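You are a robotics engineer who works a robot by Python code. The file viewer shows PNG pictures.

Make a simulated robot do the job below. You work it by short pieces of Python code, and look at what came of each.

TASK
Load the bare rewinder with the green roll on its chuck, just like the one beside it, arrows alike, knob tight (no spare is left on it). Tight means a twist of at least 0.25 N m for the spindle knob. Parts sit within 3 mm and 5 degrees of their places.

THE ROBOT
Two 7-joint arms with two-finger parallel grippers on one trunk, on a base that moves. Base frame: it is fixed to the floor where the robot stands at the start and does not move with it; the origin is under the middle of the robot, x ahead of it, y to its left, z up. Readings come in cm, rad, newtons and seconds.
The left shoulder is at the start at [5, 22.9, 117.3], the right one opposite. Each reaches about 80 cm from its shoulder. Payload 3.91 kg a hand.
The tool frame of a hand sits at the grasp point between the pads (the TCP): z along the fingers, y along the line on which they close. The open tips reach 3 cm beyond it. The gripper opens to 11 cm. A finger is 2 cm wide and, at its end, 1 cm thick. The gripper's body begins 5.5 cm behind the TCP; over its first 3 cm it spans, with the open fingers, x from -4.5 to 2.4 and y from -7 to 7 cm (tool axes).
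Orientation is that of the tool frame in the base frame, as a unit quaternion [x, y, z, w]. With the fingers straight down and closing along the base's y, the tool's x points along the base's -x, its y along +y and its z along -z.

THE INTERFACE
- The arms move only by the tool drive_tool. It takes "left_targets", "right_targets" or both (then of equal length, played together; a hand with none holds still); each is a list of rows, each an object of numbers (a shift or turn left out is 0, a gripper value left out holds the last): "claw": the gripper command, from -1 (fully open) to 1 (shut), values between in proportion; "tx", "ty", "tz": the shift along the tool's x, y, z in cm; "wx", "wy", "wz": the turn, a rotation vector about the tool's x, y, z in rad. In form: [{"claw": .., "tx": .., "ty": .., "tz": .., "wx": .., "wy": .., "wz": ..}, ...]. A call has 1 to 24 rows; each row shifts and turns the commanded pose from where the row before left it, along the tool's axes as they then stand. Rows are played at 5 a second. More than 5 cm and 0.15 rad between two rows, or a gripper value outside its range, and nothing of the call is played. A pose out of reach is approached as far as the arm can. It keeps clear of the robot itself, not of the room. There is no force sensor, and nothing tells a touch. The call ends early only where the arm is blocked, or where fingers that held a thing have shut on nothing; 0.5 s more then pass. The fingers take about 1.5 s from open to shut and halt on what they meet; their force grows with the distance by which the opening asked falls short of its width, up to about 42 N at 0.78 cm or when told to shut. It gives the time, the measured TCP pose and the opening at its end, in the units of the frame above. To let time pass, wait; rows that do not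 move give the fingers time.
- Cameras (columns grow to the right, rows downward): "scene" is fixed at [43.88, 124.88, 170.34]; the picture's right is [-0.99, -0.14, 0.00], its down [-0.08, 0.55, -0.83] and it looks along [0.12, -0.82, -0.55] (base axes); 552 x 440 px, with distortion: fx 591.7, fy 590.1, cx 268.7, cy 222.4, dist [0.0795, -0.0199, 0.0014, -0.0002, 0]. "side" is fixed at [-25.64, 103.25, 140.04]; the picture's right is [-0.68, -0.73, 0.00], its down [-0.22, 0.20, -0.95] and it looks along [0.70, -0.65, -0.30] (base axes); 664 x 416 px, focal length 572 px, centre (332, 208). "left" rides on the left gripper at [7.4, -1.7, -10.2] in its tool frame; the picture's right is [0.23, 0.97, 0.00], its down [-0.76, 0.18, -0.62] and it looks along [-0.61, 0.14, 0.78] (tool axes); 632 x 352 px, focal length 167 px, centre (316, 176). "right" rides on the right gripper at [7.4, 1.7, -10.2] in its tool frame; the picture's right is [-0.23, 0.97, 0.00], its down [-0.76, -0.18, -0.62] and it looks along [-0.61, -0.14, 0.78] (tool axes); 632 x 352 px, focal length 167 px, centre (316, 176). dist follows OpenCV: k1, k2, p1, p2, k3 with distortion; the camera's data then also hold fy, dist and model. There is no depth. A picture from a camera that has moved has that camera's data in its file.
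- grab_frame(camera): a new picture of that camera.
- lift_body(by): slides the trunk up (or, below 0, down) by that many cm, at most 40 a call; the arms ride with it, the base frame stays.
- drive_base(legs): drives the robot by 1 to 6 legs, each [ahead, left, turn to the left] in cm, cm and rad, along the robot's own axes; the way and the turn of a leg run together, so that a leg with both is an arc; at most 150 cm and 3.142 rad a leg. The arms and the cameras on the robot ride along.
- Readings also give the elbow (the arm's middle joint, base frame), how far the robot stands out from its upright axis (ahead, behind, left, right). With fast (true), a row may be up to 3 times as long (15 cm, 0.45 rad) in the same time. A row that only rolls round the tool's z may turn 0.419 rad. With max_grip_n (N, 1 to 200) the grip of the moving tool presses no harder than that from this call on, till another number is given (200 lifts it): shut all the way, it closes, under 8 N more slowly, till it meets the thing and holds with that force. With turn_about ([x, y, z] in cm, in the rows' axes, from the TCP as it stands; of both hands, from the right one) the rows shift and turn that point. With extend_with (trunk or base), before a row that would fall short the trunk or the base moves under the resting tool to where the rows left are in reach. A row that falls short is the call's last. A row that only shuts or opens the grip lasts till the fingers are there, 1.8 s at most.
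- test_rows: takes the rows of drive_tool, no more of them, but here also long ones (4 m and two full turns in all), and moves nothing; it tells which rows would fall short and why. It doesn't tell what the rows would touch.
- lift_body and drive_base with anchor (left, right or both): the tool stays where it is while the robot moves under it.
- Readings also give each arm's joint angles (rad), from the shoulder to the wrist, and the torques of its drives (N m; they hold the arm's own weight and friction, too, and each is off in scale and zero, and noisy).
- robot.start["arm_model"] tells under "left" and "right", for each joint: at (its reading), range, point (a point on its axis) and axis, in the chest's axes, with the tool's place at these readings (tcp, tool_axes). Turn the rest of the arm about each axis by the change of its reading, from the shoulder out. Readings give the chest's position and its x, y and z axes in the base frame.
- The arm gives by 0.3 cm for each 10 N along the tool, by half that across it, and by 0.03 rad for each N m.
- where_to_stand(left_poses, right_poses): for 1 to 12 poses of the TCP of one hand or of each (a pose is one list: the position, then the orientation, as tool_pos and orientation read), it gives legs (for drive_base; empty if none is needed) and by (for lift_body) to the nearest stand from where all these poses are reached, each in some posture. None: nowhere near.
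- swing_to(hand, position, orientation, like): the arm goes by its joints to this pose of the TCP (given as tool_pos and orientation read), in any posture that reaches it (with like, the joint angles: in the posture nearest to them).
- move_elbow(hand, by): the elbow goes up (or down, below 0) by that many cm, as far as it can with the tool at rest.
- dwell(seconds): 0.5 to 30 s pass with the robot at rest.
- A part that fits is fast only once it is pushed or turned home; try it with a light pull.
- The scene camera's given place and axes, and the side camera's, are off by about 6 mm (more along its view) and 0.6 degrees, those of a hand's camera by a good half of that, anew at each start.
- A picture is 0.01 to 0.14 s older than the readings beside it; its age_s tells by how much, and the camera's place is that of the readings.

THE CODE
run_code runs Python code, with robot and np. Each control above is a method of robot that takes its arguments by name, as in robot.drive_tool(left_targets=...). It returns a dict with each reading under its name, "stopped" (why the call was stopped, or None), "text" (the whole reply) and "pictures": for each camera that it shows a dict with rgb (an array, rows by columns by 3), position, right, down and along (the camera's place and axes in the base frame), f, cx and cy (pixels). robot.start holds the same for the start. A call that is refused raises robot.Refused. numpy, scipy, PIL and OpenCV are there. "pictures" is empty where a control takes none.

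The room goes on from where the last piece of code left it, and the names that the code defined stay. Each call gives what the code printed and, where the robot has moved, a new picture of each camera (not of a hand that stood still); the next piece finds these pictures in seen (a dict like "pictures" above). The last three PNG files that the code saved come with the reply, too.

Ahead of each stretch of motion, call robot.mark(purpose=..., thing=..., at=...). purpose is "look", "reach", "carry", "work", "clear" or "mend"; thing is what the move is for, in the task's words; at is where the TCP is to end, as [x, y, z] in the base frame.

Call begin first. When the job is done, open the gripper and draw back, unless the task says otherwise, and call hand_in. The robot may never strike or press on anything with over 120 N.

Request:
begin()

```text
The code runs in /workdir/runs/start0.
t: 0.0
left_tool_pos: [26.66, 31.97, 127.72]
left_orientation: [0.001, 1.0, -0.001, -0.001]
left_opening: 11.02
left_joint angles: [0.216, 2.22, 0.463, 1.944, -0.675, 1.861, -2.541]
left_joint torques: [4.3, 5.4, 2.35, -6.02, 0.13, -0.01, -0.03]
left_elbow: [2.72, 46.93, 136.58]
right_tool_pos: [41.47, 3.42, 122.95]
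right_orientation: [0.0, 1.0, 0.0, 0.0]
right_opening: 11.01
right_joint angles: [1.958, 0.063, -1.269, 1.286, 1.876, -1.974, 1.347]
right_joint torques: [15.65, 2.5, 7.37, -2.77, -0.02, -0.06, -0.07]
right_elbow: [33.38, -22.8, 129.44]
trunk travel left (down, up): [-39.3, 11.0]
robot x, y, heading: [0.18, 0.17, 0.001]
stands out: [46.0, 29.5, 54.5, 29.6]
chest position: [-0.09, 0.05, 117.27]
chest axes: [[1.0, 0.0, 0.0], [0.0, 1.0, 0.0], [0.0, 0.0, 1.0]]
at 0 s; pictures: scene, right, left, side
```

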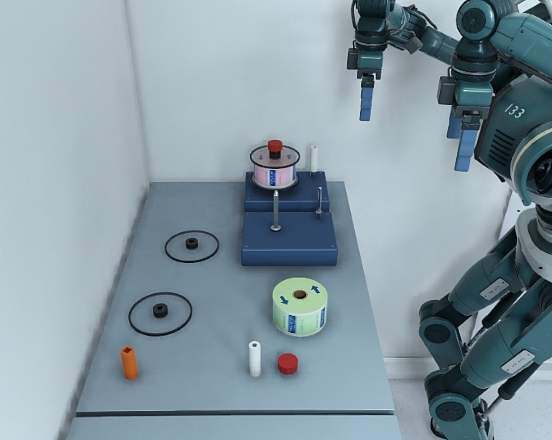

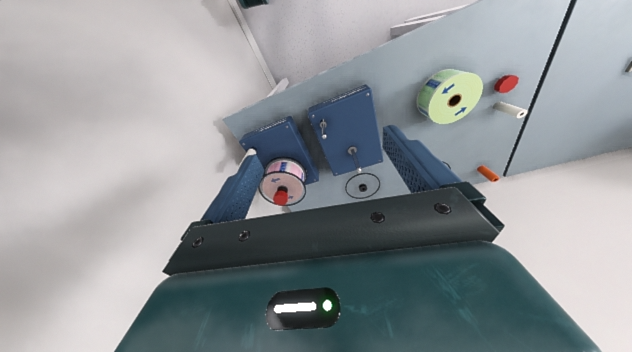

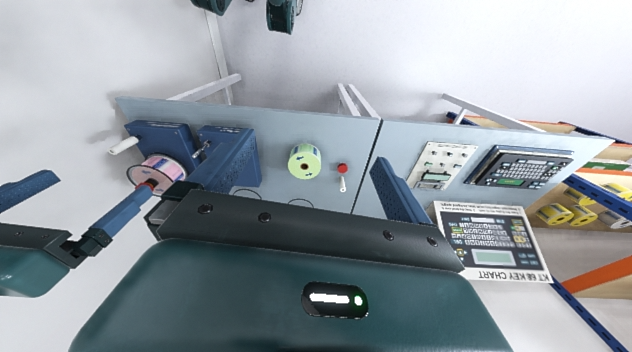

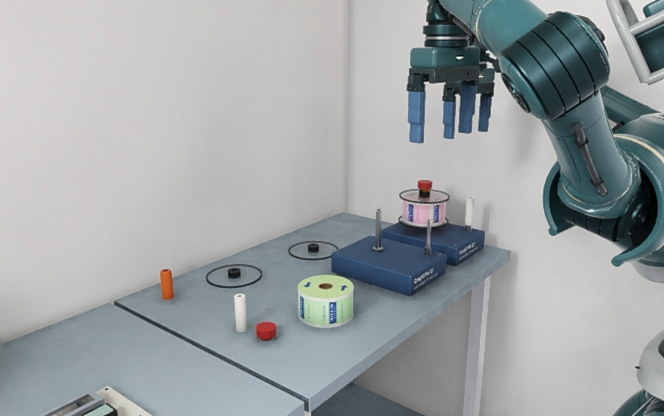

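```python
import cv2, json
from PIL import Image
print(robot.start.keys())
P=robot.start['pictures']
for k,v in P.items():
    print(k,{a:(b if a!='rgb' else b.shape) for a,b in v.items()})
print(robot.start['arm_model'])
def crop(p,box,s,name,interp=cv2.INTER_CUBIC):
    im=p['rgb'] if isinstance(p,dict) else p
    x0,y0,x1,y1=box
    c=cv2.resize(np.ascontiguousarray(im[y0:y1,x0:x1]),None,fx=s,fy=s,interpolation=interp)
    Image.fromarray(c).save(name)
    return c
crop(P['scene'],(230,125,350,275),7,'a.png')
crop(P['side'],(320,165,500,305),6,'b.png')
crop(P['right'],(230,60,540,220),4,'c.png')
```

```text
dict_keys(['stopped', 'text', 't', 'left_tool_pos', 'left_orientation', 'left_opening', 'left_joint angles', 'left_joint torques', 'left_elbow', 'right_tool_pos', 'right_orientation', 'right_opening', 'right_joint angles', 'right_joint torques', 'right_elbow', 'trunk travel left (down, up)', 'robot x, y, heading', 'stands out', 'chest position', 'chest axes', 'pictures', 'arm_model'])
scene {'position': array([ 43.88, 124.88, 170.34]), 'right': array([-0.9895, -0.1446,  0.    ]), 'down': array([-0.0799,  0.5471, -0.8332]), 'along': array([ 0.1205, -0.8245, -0.5529]), 'f': 591.7, 'cx': 268.7, 'cy': 222.4, 'fy': 590.1, 'dist': array([ 0.0795, -0.0199,  0.0014, -0.0002,  0.    ]), 'model': 'radial', 'age_s': 0.045, 'rgb': (440, 552, 3)}
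right {'position': array([ 34.07,   5.02, 133.15]), 'right': array([ 2.286e-01,  9.735e-01, -9.000e-04]), 'down': array([ 0.7608, -0.178 ,  0.6241]), 'along': array([ 0.6074, -0.1433, -0.7814]), 'f': 166.7, 'cx': 316.0, 'cy': 176.0, 'age_s': 0.047, 'rgb': (352, 632, 3)}
left {'position': array([ 19.17,  30.48, 138.06]), 'right': array([-2.240e-01,  9.746e-01, -4.000e-04]), 'down': array([0.7635, 0.1757, 0.6215]), 'along': array([ 0.6058,  0.139 , -0.7835]), 'f': 166.7, 'cx': 316.0, 'cy': 176.0, 'age_s': 0.031, 'rgb': (352, 632, 3)}
side {'position': array([-25.64, 103.25, 140.04]), 'right': array([-0.68  , -0.7332,  0.    ]), 'down': array([-0.2185,  0.2027, -0.9545]), 'along': array([ 0.6999, -0.6491, -0.2981]), 'f': 571.5, 'cx': 332.0, 'cy': 208.0, 'age_s': 0.024, 'rgb': (416, 664, 3)}
{'left': {'at': [0.21555, 2.22058, 0.46251, 1.94499, -0.67527, 1.8607, -2.54102], 'range': [[-1.15192, 2.96706], [-0.40143, 2.56563], [-2.56563, 2.56563], [0.03491, 2.51327], [-2.86234, 2.86234], [-2.00713, 2.00713], [-3.00197, 3.00197]], 'point': [[5.0, 16.46, 0.0], [5.0, 22.9, 0.0], [3.8, 30.31, 5.5], [2.58, 47.04, 19.4], [10.51, 43.12, 23.63], [26.64, 32.06, 29.45], [26.63, 32.05, 23.95]], 'axis': [[0.0, -1.0, 0.0], [0.9769, 0.0, 0.2139], [0.1294, -0.7962, -0.591], [0.5883, 0.5414, -0.6007], [-0.7903, 0.5423, -0.2852], [0.5662, 0.8242, -0.0019], [0.0017, 0.0012, 1.0]], 'slides': [False, False, False, False, False, False, False], 'tcp': [26.6, 32.04, 10.45], 'tool_axes': [[-1.0, 0.0013, 0.0017], [0.0013, 1.0, -0.0012], [-0.0017, -0.0012, -1.0]]}, 'right': {'at': [1.95774, 0.06231, -1.26903, 1.28596, 1.8771, -1.97344, 1.34757], 'range': [[-1.15192, 2.96706], [-0.40143, 2.56563], [-2.56563, 2.56563], [0.03491, 2.51327], [-2.86234, 2.86234], [-2.00713, 2.00713], [-3.00197, 3.00197]], 'point':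 [[5.0, -16.46, 0.0], [5.0, -22.9, 0.0], [13.6, -23.48, 3.5], [33.54, -22.92, 12.27], [37.31, -14.97, 16.58], [41.49, 3.33, 24.57], [41.49, 3.33, 19.07]], 'axis': [[0.0, -1.0, 0.0], [0.3773, 0.0, -0.9261], [0.9243, -0.0622, 0.3766], [-0.3774, -0.2967, 0.8773], [0.2049, 0.8971, 0.3915], [0.9749, -0.2228, 0.0003], [0.0002, -0.0005, -1.0]], 'slides': [False, False, False, False, False, False, False], 'tcp': [41.5, 3.32, 5.57], 'tool_axes': [[-1.0, 0.0015, -0.0002], [0.0015, 1.0, -0.0005], [0.0002, -0.0005, -1.0]]}}
at 0 s; pictures: a.png, b.png, c.png
```

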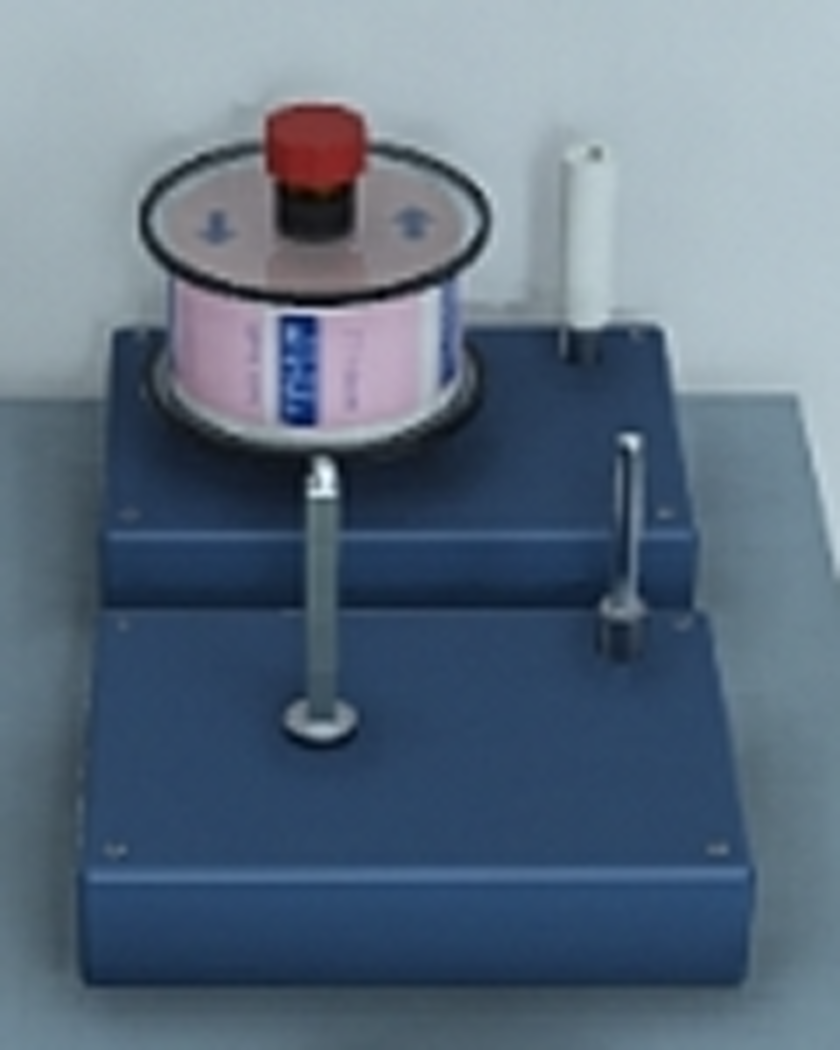

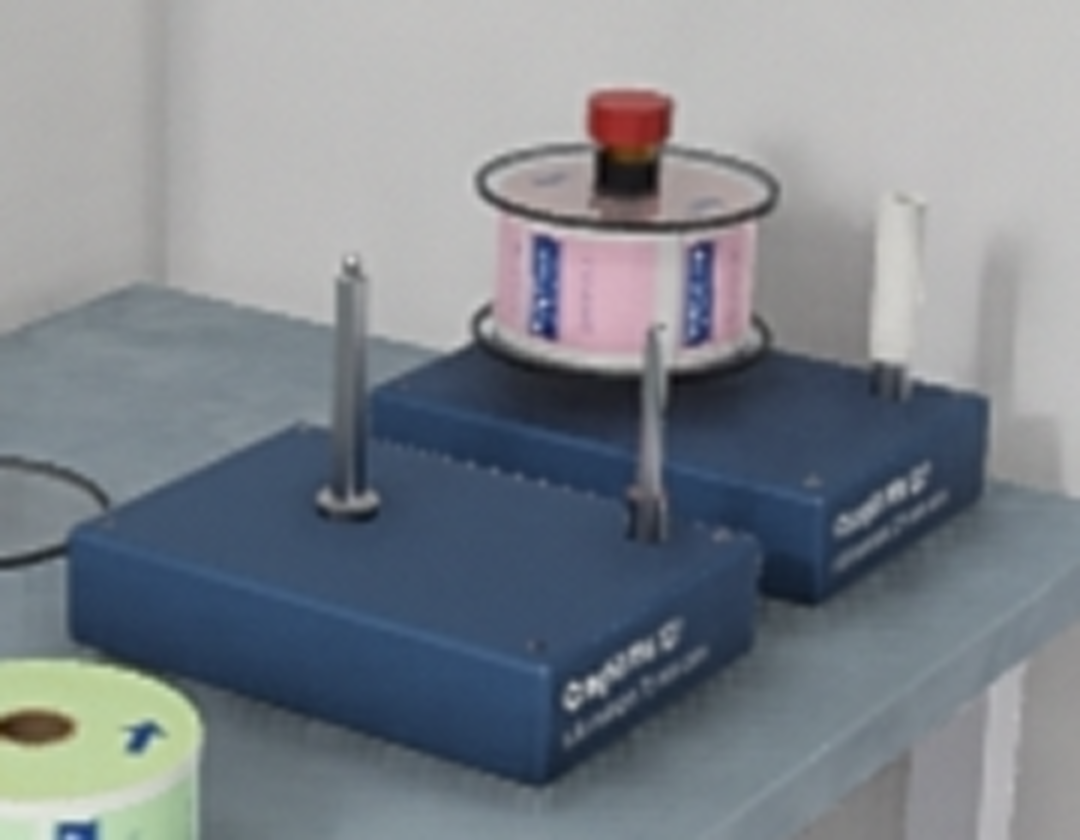

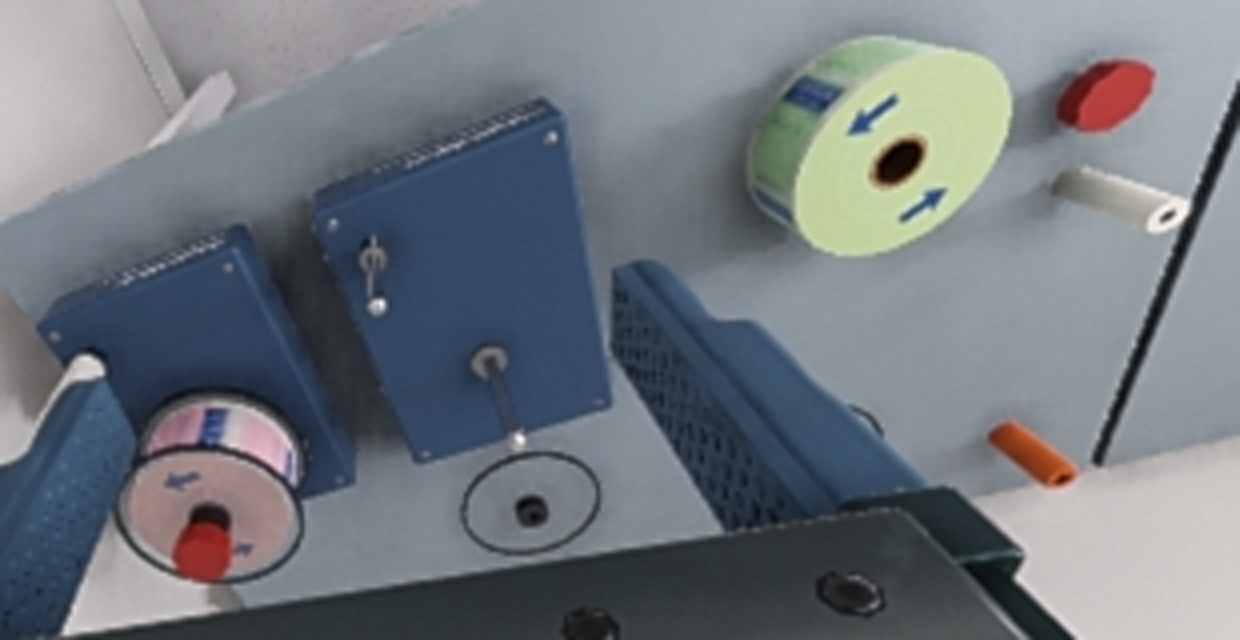

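```python
crop(P['scene'],(110,220,235,390),7,'a.png')
crop(P['scene'],(235,265,345,390),8,'b.png')
crop(P['side'],(150,230,360,350),6,'c.png')
```

```text
at 0 s; pictures: a.png, b.png, c.png
```

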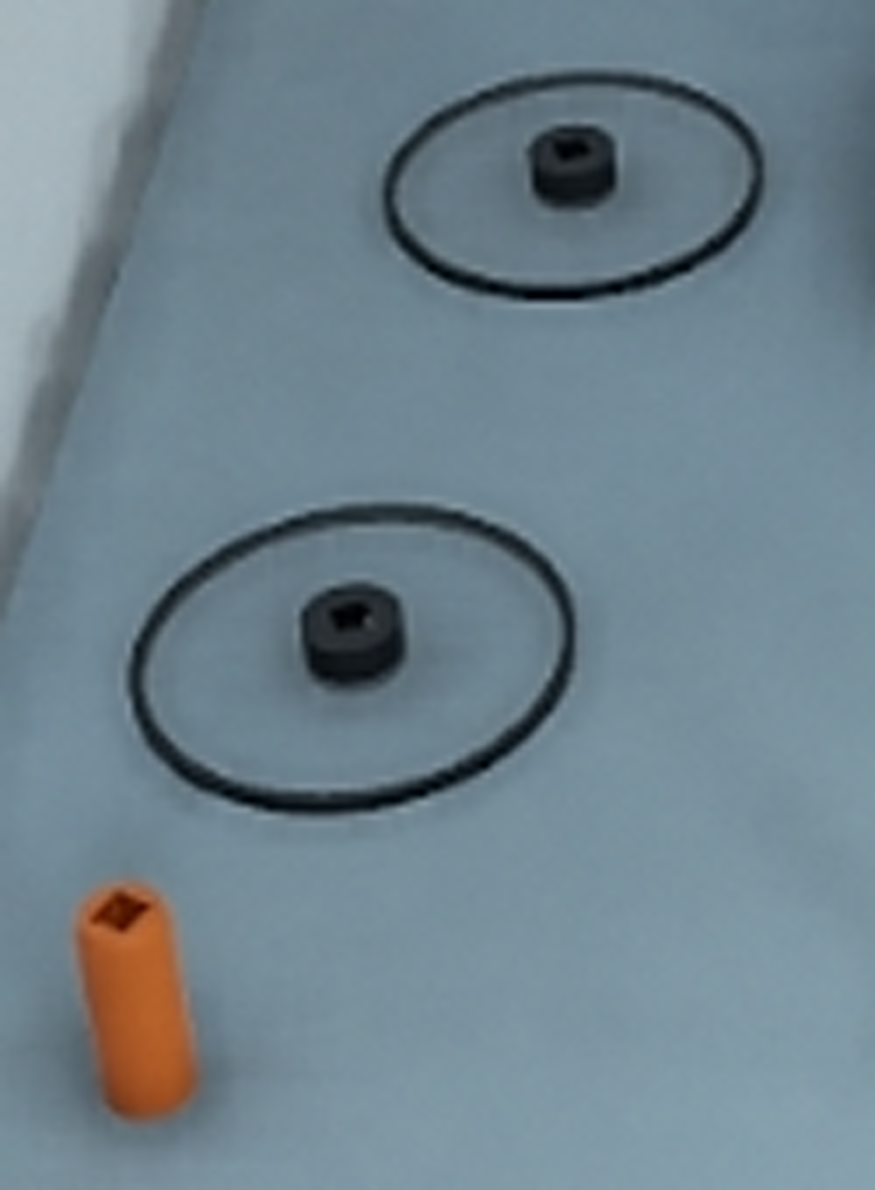

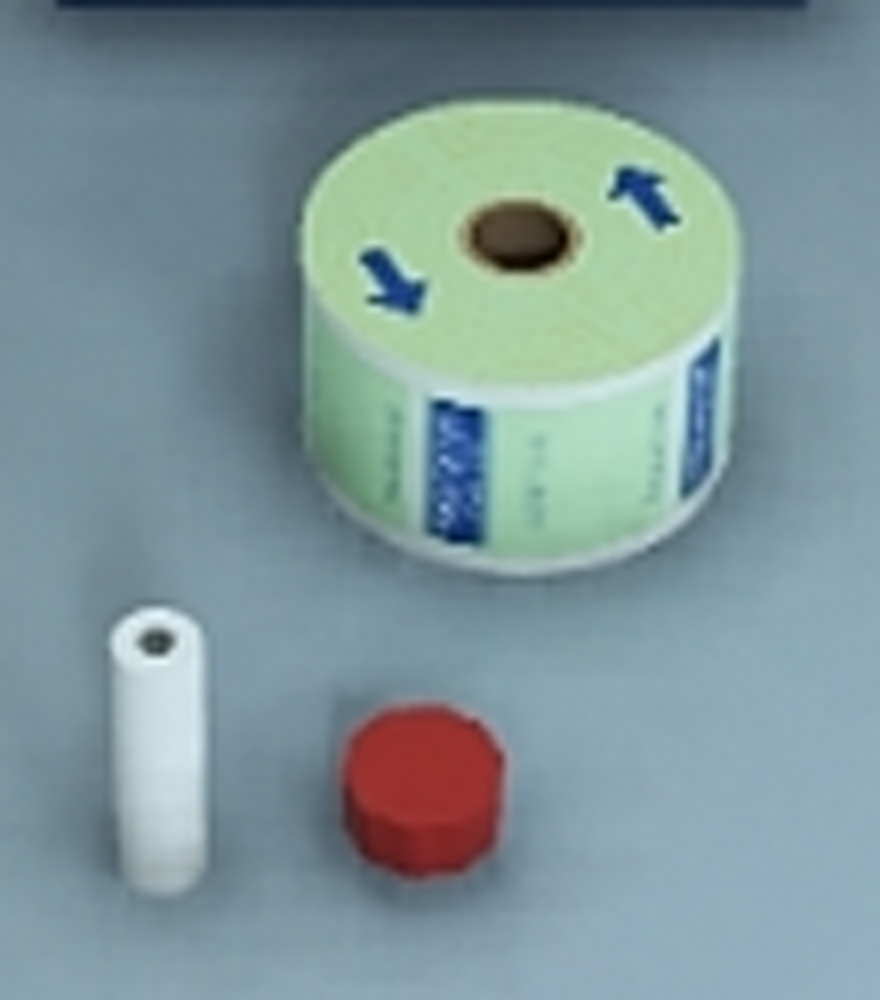

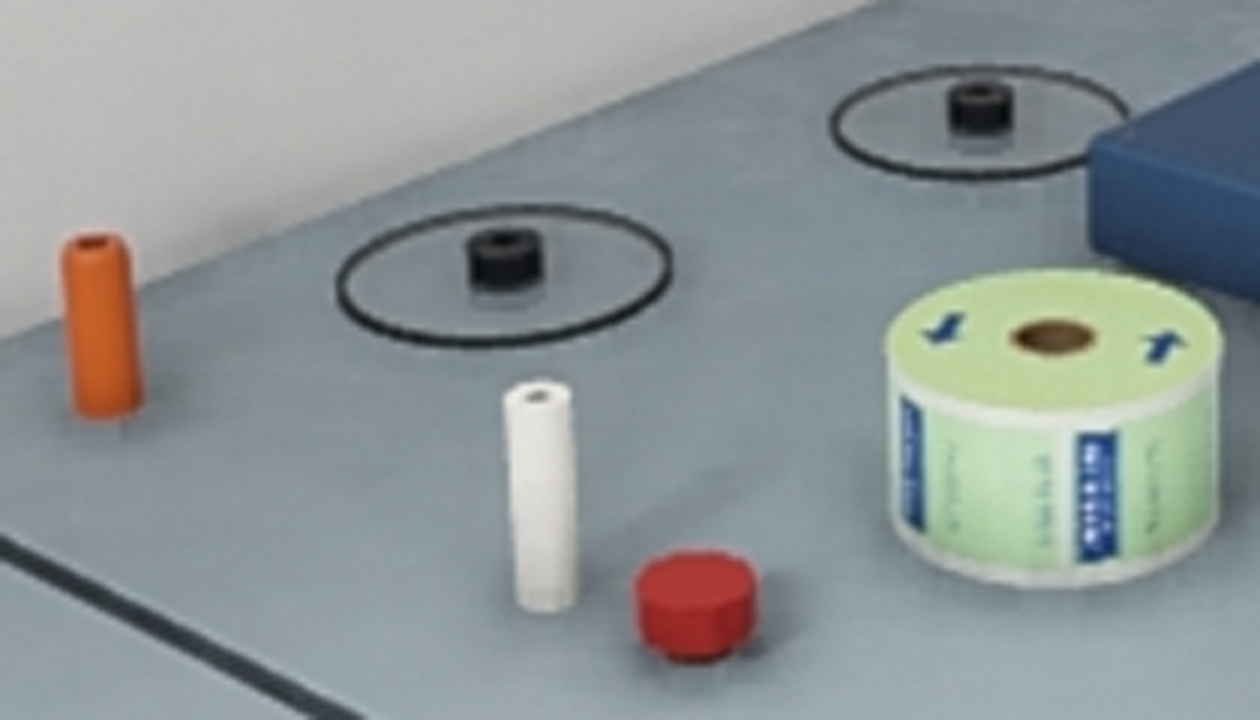

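```python
from scipy.spatial.transform import Rotation as Rot
from scipy.optimize import least_squares
def grab(cam,n=6):
    ims=[]
    for i in range(n):
        r=robot.grab_frame(camera=cam); p=r['pictures'][cam]; ims.append(p['rgb'].astype(np.float32))
    p=dict(p); p['avg']=np.mean(ims,0); p['rgb']=np.clip(p['avg']+.5,0,255).astype(np.uint8); p['sd']=np.std(ims,0).mean(); p['r']={k:v for k,v in r.items() if k!='pictures'}
    return p
def camR(p):
    R=np.array([p['right'],p['down'],p['along']],float)
    u,s,vt=np.linalg.svd(R); return u@vt
def proj(p,X):
    X=np.asarray(X,float); c=(X-p['position'])@camR(p).T
    x=c[...,0]/c[...,2]; y=c[...,1]/c[...,2]
    if 'dist' in p:
        k1,k2,p1,p2,k3=p['dist']; r2=x*x+y*y; g=1+k1*r2+k2*r2**2+k3*r2**3
        x,y=x*g+2*p1*x*y+p2*(r2+2*x*x), y*g+p1*(r2+2*y*y)+2*p2*x*y
    return np.stack([p['f']*x+p['cx'],p.get('fy',p['f'])*y+p['cy']],-1)
def ray(p,uv):
    xd=(uv[0]-p['cx'])/p['f']; yd=(uv[1]-p['cy'])/p.get('fy',p['f']); x,y=xd,yd
    if 'dist' in p:
        k1,k2,p1,p2,k3=p['dist']
        for i in range(20):
            r2=x*x+y*y; g=1+k1*r2+k2*r2**2+k3*r2**3
            x,y=(xd-2*p1*x*y-p2*(r2+2*x*x))/g,(yd-p1*(r2+2*y*y)-2*p2*x*y)/g
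    d=camR(p).T@np.array([x,y,1.]); return np.array(p['position'],float),d/np.linalg.norm(d)
def tri(obs):
    A=np.zeros((3,3));b=np.zeros(3)
    for p,uv in obs:
        o,d=ray(p,uv); M=np.eye(3)-np.outer(d,d); A+=M; b+=M@o
    X=np.linalg.solve(A,b)
    return X,[np.round(proj(p,X)-np.array(uv),2) for p,uv in obs]
def onz(p,uv,z):
    o,d=ray(p,uv); return o+d*(z-o[2])/d[2]
np.set_printoptions(precision=3,suppress=True,linewidth=160)
S0={c:grab(c,10) for c in ['scene','side','left','right']}
print({c:S0[c]['sd'] for c in S0}, S0['right']['r'])
crop(S0['scene'],(240,130,330,240),10,'a.png',cv2.INTER_LANCZOS4)
crop(S0['side'],(365,170,485,265),10,'b.png',cv2.INTER_LANCZOS4)
crop(S0['left'],(100,110,360,215),5,'c.png',cv2.INTER_LANCZOS4)
```

```text
{'scene': np.float32(0.70630705), 'side': np.float32(0.70626795), 'left': np.float32(6.129816), 'right': np.float32(6.570669)} {'stopped': None, 'text': 'taken', 'taken': ''}
at 0 s; pictures: a.png, b.png, c.png
```

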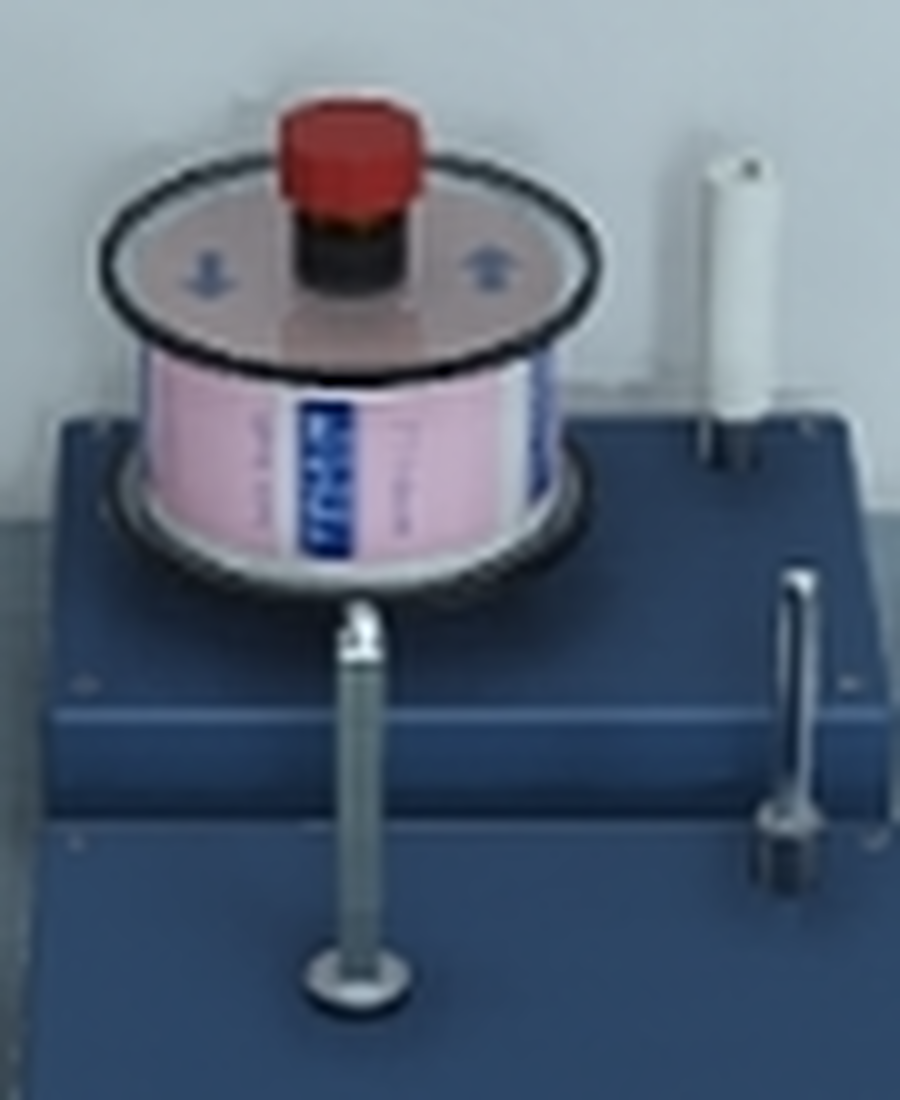

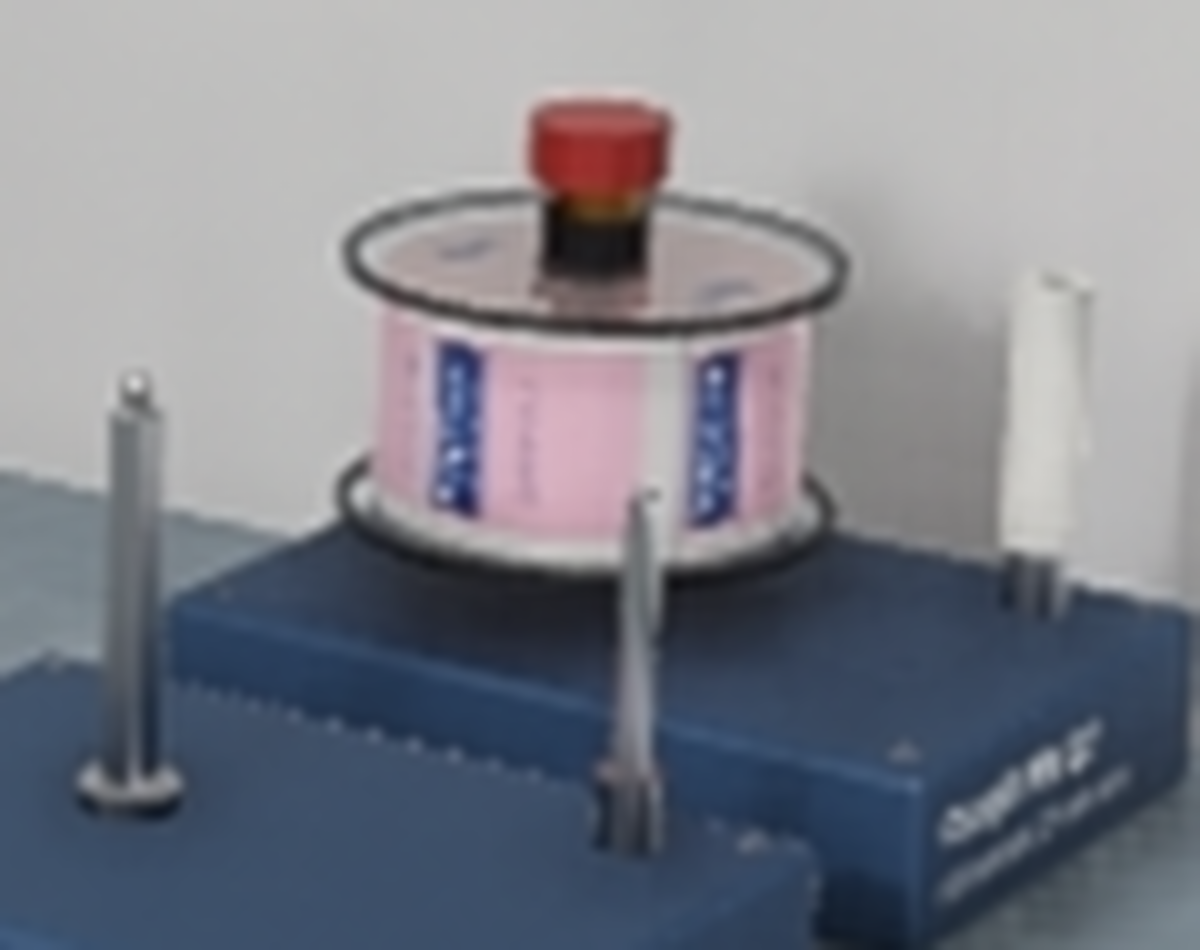

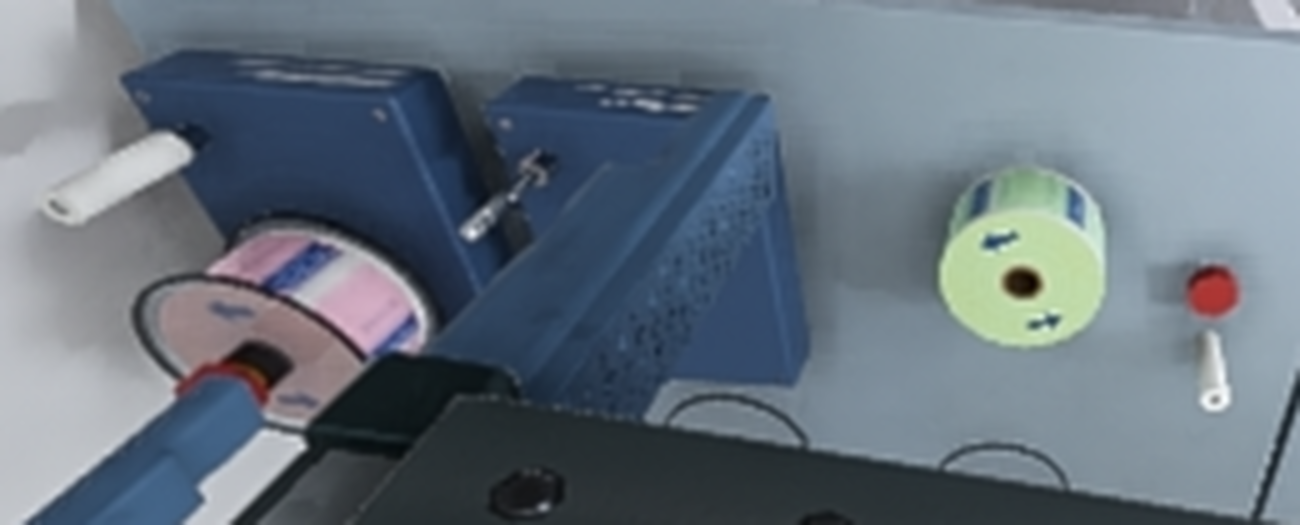

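```python
def U(x0,y0,s): return lambda X,Y:(x0+X/s,y0+Y/s)
sa=U(240,130,10); sb=U(365,170,10); lc=U(100,110,5)
sa1=U(230,125,7); sb1=U(320,165,6); rc=U(230,60,4); sa2=U(110,220,7); sa3=U(235,265,8); sb2=U(150,230,6)
pts={
'mknob':{'scene':sa(351,128),'side':sb(600,115),'right':rc(202,555)},
'sp_top':{'scene':sa(360,612),'side':sb(135,378),'right':rc(518,440)},
'collar':{'scene':sa(359,977),'side':sb(130,780),'right':rc(490,362)},
'pin_top':{'scene':sa(800,578),'side':sb(645,493),'right':rc(378,306),'left':lc(470,234)},
'mroller':{'scene':sa(748,170),'side':sb(1055,280),'left':lc(60,208)},
'roll':{'scene':sa3(521,236),'side':sb2(1053,337),'right':rc(899,161),'left':lc(1021,283)},
'roller':{'scene':sa3(157,641),'side':sb2(537,396),'right':rc(1167,215),'left':lc(1215,399)},
'knob':{'scene':sa3(424,765),'side':sb2(696,578),'right':rc(1112,96),'left':lc(1213,293)},
'chuck':{'scene':sa2(122,911),'side':sb2(93,243),'right':rc(1062,477)},
'hubA':{'scene':sa2(571,149),'side':sb2(980,91),'right':rc(533,515)},
'hubB':{'scene':sa2(350,616),'side':sb2(505,240)},
's1':{'scene':sa1(718,849),'side':sb1(538,645),'right':rc(551,137)},
's2':{'scene':sa1(115,850),'side':sb1(108,524),'right':rc(600,403)},
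's3':{'scene':sa1(683,624),'side':sb1(720,536),'right':rc(333,224),'left':lc(505,124)},
's4':{'scene':sa1(122,624),'side':sb1(303,428),'right':rc(426,456)},
'm1':{'scene':sa1(665,513),'side':sb1(812,481),'right':rc(228,267),'left':lc(380,115)},
}
X0={}
for k,o in pts.items():
    X0[k],e=tri([(S0[c],uv) for c,uv in o.items()]); print(k,X0[k],e)
def adj(p,d):
    q=dict(p); R=camR(p)@Rot.from_rotvec(d[3:]).as_matrix().T
    q['position']=np.array(p['position'])+d[:3]; q['right'],q['down'],q['along']=R; return q
cams=['scene','side','right','left']; names=list(pts)
def res(v):
    r=[]; C={c:adj(S0[c],v[6*i:6*i+6]) for i,c in enumerate(cams)}
    for i,c in enumerate(cams):
        s=1 if i<2 else .55
        r+=list(v[6*i:6*i+3]/(.45*s))+list(v[6*i+3:6*i+6]/(.007*s))
    for j,k in enumerate(names):
        for c,uv in pts[k].items(): r+=list((proj(C[c],v[24+3*j:27+3*j])-uv)/.3)
    return np.array(r)
sol=least_squares(res,np.r_[np.zeros(24),np.concatenate([X0[k] for k in names])])
print(sol.cost,sol.x[:24].reshape(4,6))
X1={k:sol.x[24+3*j:27+3*j] for j,k in enumerate(names)}
for k in names: print(k,X1[k])
D={c:sol.x[6*i:6*i+6] for i,c in enumerate(cams)}
C0={c:adj(S0[c],D[c]) for c in cams}
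```

```text
mknob [ 62.27  -11.042 103.291] [array([-0.7 ,  1.69]), array([ 0.6 , -1.95]), array([-0.23, -0.61])]
sp_top [ 59.234   9.645 101.273] [array([-0.86,  1.82]), array([ 0.87, -2.05]), array([-0.14, -0.63])]
collar [59.324  9.591 91.335] [array([-1.35,  1.09]), array([ 0.2, -2.1]), array([-0.38, -1.59])]
pin_top [49.729  3.294 99.38 ] [array([-1.49,  1.5 ]), array([-0.43, -2.14]), array([ 0.4 , -1.34]), array([-1.36, -1.1 ])]
mroller [ 52.416 -16.819  99.875] [array([-0.6 ,  1.97]), array([-0.28, -2.09]), array([-1.22, -1.13])]
roll [51.196 33.78  92.084] [array([-1.93,  1.18]), array([-0.13, -2.9 ]), array([ 0.07, -1.24]), array([ 0.04, -1.17])]
roller [57.79  49.564 92.821] [array([-1.93,  1.08]), array([-0.  , -3.02]), array([ 0.11, -1.22]), array([ 0.01, -1.  ])]
knob [51.836 47.995 88.133] [array([-1.72,  1.16]), array([ 0.12, -2.39]), array([ 0.38, -1.09]), array([-0.05, -0.79])]
chuck [80.148 53.057 91.818] [array([-0.98,  1.6 ]), array([ 0.55, -2.34]), array([-0.51, -1.04])]
hubA [79.32  12.389 87.193] [array([-0.8,  1.4]), array([ 0.34, -2.11]), array([-0.3 , -0.89])]
hubB [79.728 36.287 86.897] [array([-0.4,  1.8]), array([ 0.96, -1.32])]
s1 [45.571 14.528 90.848] [array([-1.26,  1.16]), array([ 0.17, -1.73]), array([-0.36, -1.62])]
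s2 [65.009 17.312 90.766] [array([-1.15,  1.14]), array([-0.15, -2.49]), array([-0.59, -1.71])]
s3 [47.683  1.172 90.818] [array([-1.75,  1.31]), array([-0.03, -1.96]), array([ 0.38, -1.18]), array([-0.98, -1.1 ])]
s4 [67.175  3.841 90.753] [array([-1.12,  1.14]), array([ 0.24, -2.12]), array([-0.34, -1.32])]
m1 [48.774 -6.167 90.857] [array([-1.56,  1.45]), array([-0.44, -1.88]), array([ 0.34, -1.3 ]), array([-1.64, -1.08])]
21.63256176680104 [[ 0.206 -0.06  -0.236  0.003 -0.004  0.002]
 [ 0.037  0.032 -0.016  0.003 -0.007 -0.   ]
 [ 0.123 -0.002 -0.061  0.001  0.002  0.   ]
 [-0.197  0.01   0.137 -0.001  0.001  0.   ]]
mknob [ 62.901 -11.197 102.946]
sp_top [ 59.764   9.719 101.051]
collar [59.858  9.683 91.088]
pin_top [50.181  3.157 99.028]
mroller [ 53.19  -17.644  99.281]
roll [51.565 33.926 91.862]
roller [58.153 49.762 92.682]
knob [52.222 48.183 87.994]
chuck [80.623 53.304 91.872]
hubA [79.938 12.503 87.025]
hubB [80.306 36.646 87.11 ]
s1 [46.051 14.654 90.617]
s2 [65.534 17.437 90.559]
s3 [48.128  1.046 90.435]
s4 [67.758  3.896 90.491]
m1 [49.248 -6.377 90.43 ]
at 0 s; pictures: none, as the robot has not moved
```

```python
from scipy.ndimage import map_coordinates
def samp(img,uv,order=3):
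    uv=np.asarray(uv); return map_coordinates(img,[uv[...,1]-.5,uv[...,0]-.5],order=order,mode='nearest')
def circ(c,r,th): return np.stack([c[0]+r*np.cos(th),c[1]+r*np.sin(th),np.full_like(th,c[2])],-1)
def overlay(p,box,s,curves,name,pts=()):
    c=crop(p,box,s,name,cv2.INTER_LANCZOS4).copy()
    for X in curves:
        uv=(proj(p,X)-box[:2])*s
        cv2.polylines(c,[np.round((uv-.5)*16).astype(np.int32)],False,(255,255,0),1,cv2.LINE_AA,4)
    for X in pts:
        uv=(proj(p,X)-box[:2])*s; cv2.drawMarker(c,(int(uv[0]),int(uv[1])),(255,0,255),cv2.MARKER_CROSS,12,1)
    Image.fromarray(c).save(name); return c
TH=np.linspace(0,2*np.pi,73)
def ridge_pts(p,c,r,th,w=2.5):
    g=p['avg'].mean(2); uv=proj(p,circ(c,r,th)); t=proj(p,circ(c,r,th+1e-3))-uv; t/=np.linalg.norm(t,axis=1)[:,None]; n=np.c_[t[:,1],-t[:,0]]
    o=np.linspace(-w,w,51); pr=samp(g,uv[:,None]+o[None,:,None]*n[:,None]); i=pr.argmin(1)
    ok=(i>2)&(i<48)&(np.minimum(pr[:,0],pr[:,-1])-pr.min(1)>12)
    return (uv+o[i][:,None]*n)[ok],n[ok],th[ok]
def fit_ring(ps,c,r,it=3,w=2.5):
    v=np.r_[c,r]
    for k in range(it):
        ob=[(p,)+ridge_pts(p,v[:3],v[3],TH[:-1],w) for p in ps]
        f=lambda v:np.concatenate([((proj(p,circ(v[:3],v[3],th))-q)*n).sum(1) for p,q,n,th in ob])
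        s=least_squares(f,v,loss='soft_l1',f_scale=.2); v=s.x
    return v,np.std(s.fun),len(s.fun)
two=[C0['scene'],C0['side']]
print('A',fit_ring(two,[79.94,12.5,85.5],5.6))
print('B',fit_ring(two,[80.3,36.6,85.5],5.6))
print('Mtop',fit_ring(two,[62.9,-11.2,99.],6))
print('Mbot',fit_ring(two,[62.9,-11.2,93],6))
cur=[circ([62.9,-11.2,99.],6,TH),circ([62.9,-11.2,93],6,TH),circ(X1['roll'],5,TH),circ(X1['roll']-[0,0,6],5,TH),circ(X1['hubA'],1.4,TH),circ(X1['hubB'],1.4,TH),circ(X1['knob'],1.75,TH),circ(X1['roller'],1,TH),circ(X1['roller']-[0,0,7],1,TH),circ(X1['chuck']-[0,0,6],1.2,TH)]
overlay(C0['scene'],(110,125,350,390),4,cur,'a.png');overlay(C0['side'],(150,165,500,350),4,cur,'b.png');
```

```text
A (array([79.93 , 12.51 , 85.625,  6.353]), np.float64(0.11778824467548164), 132)
B (array([80.271, 36.719, 85.728,  6.362]), np.float64(0.19983694468456364), 144)
Mtop (array([ 62.986, -11.331,  99.051,   6.326]), np.float64(0.12965153370907315), 130)
Mbot (array([ 62.998, -11.393,  92.304,   6.4  ]), np.float64(0.6106575571785745), 75)
at 0 s; pictures: a.png, b.png
```

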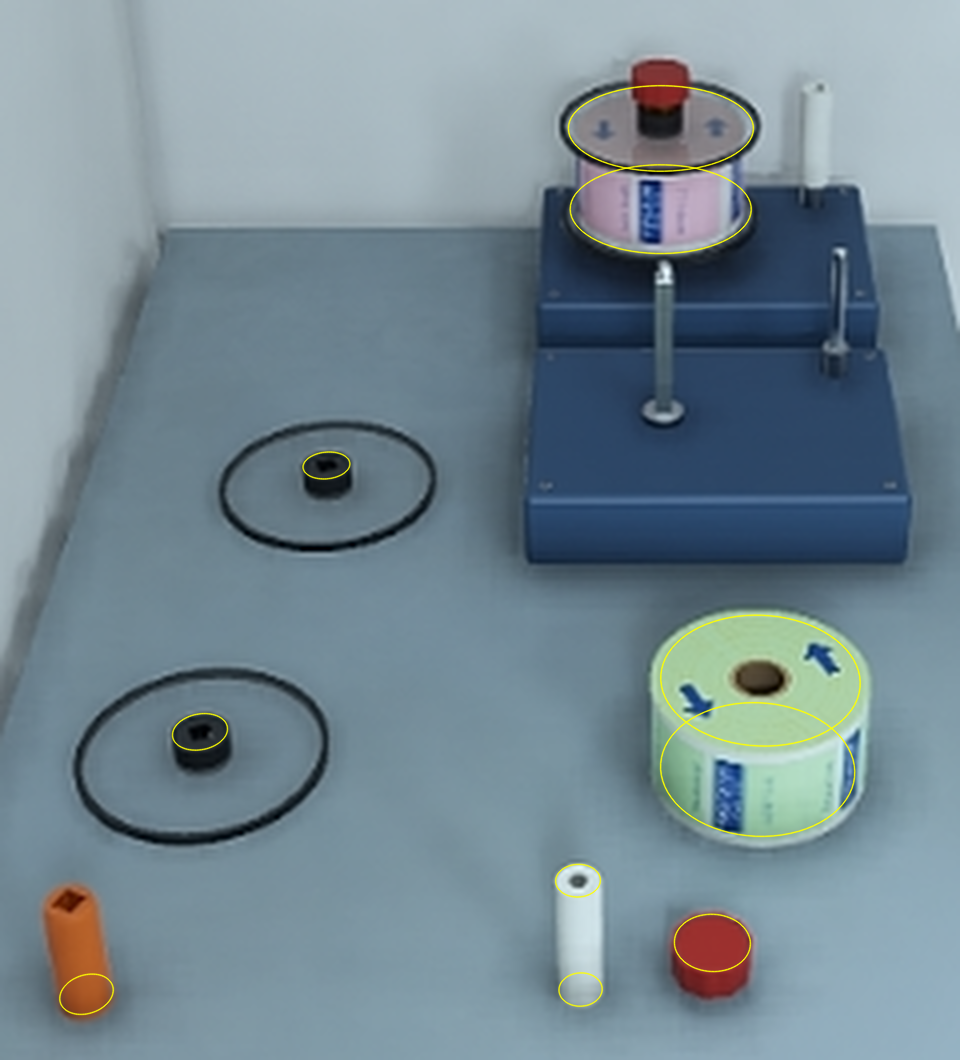

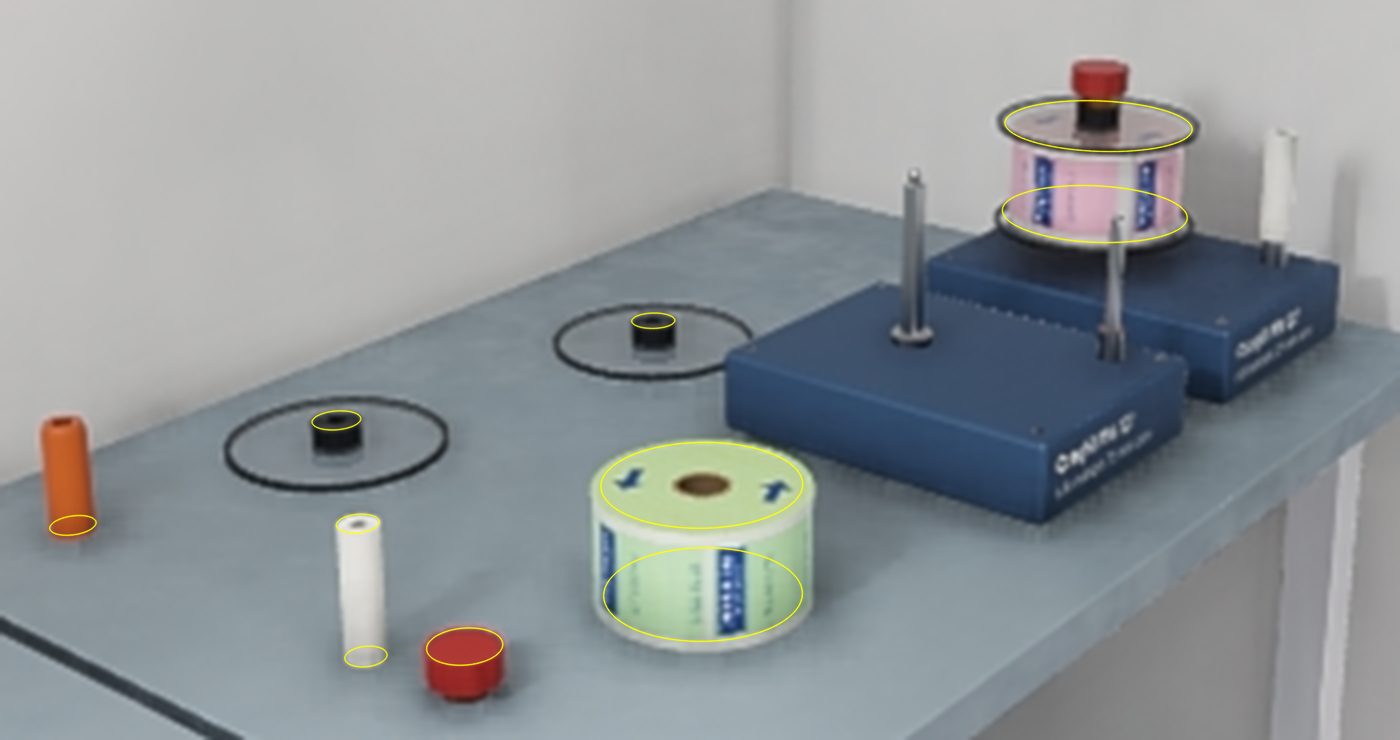

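```python
def edge_pts(p,g,c,r,th,w=2.,sign=0,thr=3):
    uv=proj(p,circ(c,r,th)); t=proj(p,circ(c,r,th+1e-3))-uv; t/=np.linalg.norm(t,axis=1)[:,None]; n=np.c_[t[:,1],-t[:,0]]
    out=proj(p,circ(c,r*1.01,th))-uv; n*=np.sign((n*out).sum(1))[:,None]
    o=np.linspace(-w,w,81); pr=samp(g,uv[:,None]+o[None,:,None]*n[:,None]); d=np.gradient(pr,o,axis=1)
    d=np.abs(d) if sign==0 else d*sign
    i=d.argmax(1); ok=(i>2)&(i<78)&(d.max(1)>thr)
    return (uv+o[i][:,None]*n)[ok],n[ok],th[ok]
def fit_edge(ps,gf,c,r,sign=0,w=2.,it=3,fixz=False,fixr=False,ths=None,thr=3):
    v=np.r_[c,r].astype(float)
    for k in range(it):
        ob=[(p,)+edge_pts(p,gf(p),v[:3],v[3],TH[:-1] if ths is None else ths[j],w,sign,thr) for j,p in enumerate(ps)]
        f=lambda v:np.concatenate([((proj(p,circ(v[:3],v[3],th))-q)*n).sum(1) for p,q,n,th in ob])
        free=[0,1]+([] if fixz else [2])+([] if fixr else [3])
        def ff(u):
            x=v.copy(); x[free]=u; return f(x)
        s=least_squares(ff,v[free],loss='soft_l1',f_scale=.15); v[free]=s.x
    return v,round(float(np.std(s.fun)),3),len(s.fun)
gb=lambda p:p['avg'][...,1]-p['avg'][...,2]
gr=lambda p:p['avg'].mean(2)
al=[C0[c] for c in cams]
print(fit_edge(al,gb,X1['roll'],5.5,-1))
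for c in cams: print(c,fit_edge([C0[c]],gb,X1['roll'],5.5,-1,fixz=True),fit_edge([C0[c]],gr,X1['roll'],1.3,1,fixz=True))
np.set_printoptions(precision=1)
print(gr(C0['side'])[302,292:359]); print(gr(C0['scene'])[297,268:333])
np.set_printoptions(precision=3)
print(proj(C0['side'],circ(X1['roll']-[0,0,3],5.5,TH))[:,0].min(),proj(C0['side'],circ(X1['roll']-[0,0,3],5.5,TH))[:,0].max())
print(proj(C0['scene'],circ(X1['roll']-[0,0,.5],5.5,TH))[:,0].min(),proj(C0['scene'],circ(X1['roll']-[0,0,.5],5.5,TH))[:,0].max())
crop(S0['scene'],(335,0,520,180),6,'a.png',cv2.INTER_LANCZOS4)
crop(S0['side'],(395,0,520,150),8,'b.png',cv2.INTER_LANCZOS4)
crop(S0['right'],(150,50,550,290),4,'c.png',cv2.INTER_LANCZOS4)
```

```text
(array([51.606, 33.932, 91.865,  5.511]), 0.359, 287)
scene (array([51.57 , 33.944, 91.862,  5.476]), 0.111, 71) (array([51.592, 33.924, 91.862,  1.28 ]), 0.306, 72)
side (array([51.462, 33.94 , 91.862,  5.493]), 0.144, 72) (array([51.407, 33.976, 91.862,  1.28 ]), 0.119, 72)
right (array([51.71 , 33.993, 91.862,  5.539]), 0.211, 72) (array([51.702, 34.019, 91.862,  1.219]), 0.128, 71)
left (array([51.731, 33.914, 91.862,  5.538]), 0.261, 72) (array([51.696, 33.916, 91.862,  1.265]), 0.067, 72)
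[142.8 143.8 143.8 144.3 144.3 144.7 175.8 196.7 142.8 144.  104.7 124.1 190.6 197.5 194.7 195.1 196.1 197.4 198.3 199.5 200.2 201.5 202.5 203.6 203.9 204.7
 204.7 205.4 205.7 205.8 205.  205.4 205.4 208.8 215.6 220.8 209.8 164.2 117.8 110.9 112.6 114.8 112.1 101.5 154.7 190.6 193.  190.1 188.2 186.4 183.7 181.1
 179.7 176.8 173.4 170.  164.3 163.  160.2 154.7 165.2 119.4 104.2 107.3 108.4 108.8 109.8]
[111.3 105.3 102.3  93.7 130.9 191.6 177.7 176.4 178.8 171.7 178.8 180.   63.   53.8  62.1  94.5 186.2 187.4 180.2 176.5 178.4 176.4 179.3 178.2 186.5 174.1
 127.4  96.5  49.6  18.4  14.3  16.3  14.6   9.1   7.5  10.2  45.5 124.3 137.3 191.8 183.3 181.  182.6 181.9 182.4 180.5 181.7 184.3 181.5 180.5 182.1 178.
 184.5 180.5 183.2 183.1 183.3 181.  189.1 167.1 142.2 146.2 146.8 147.6 148.2]
298.05134623658387 353.14888108877534
272.71381989673324 327.43797310812886
at 0 s; pictures: a.png, b.png, c.png
```

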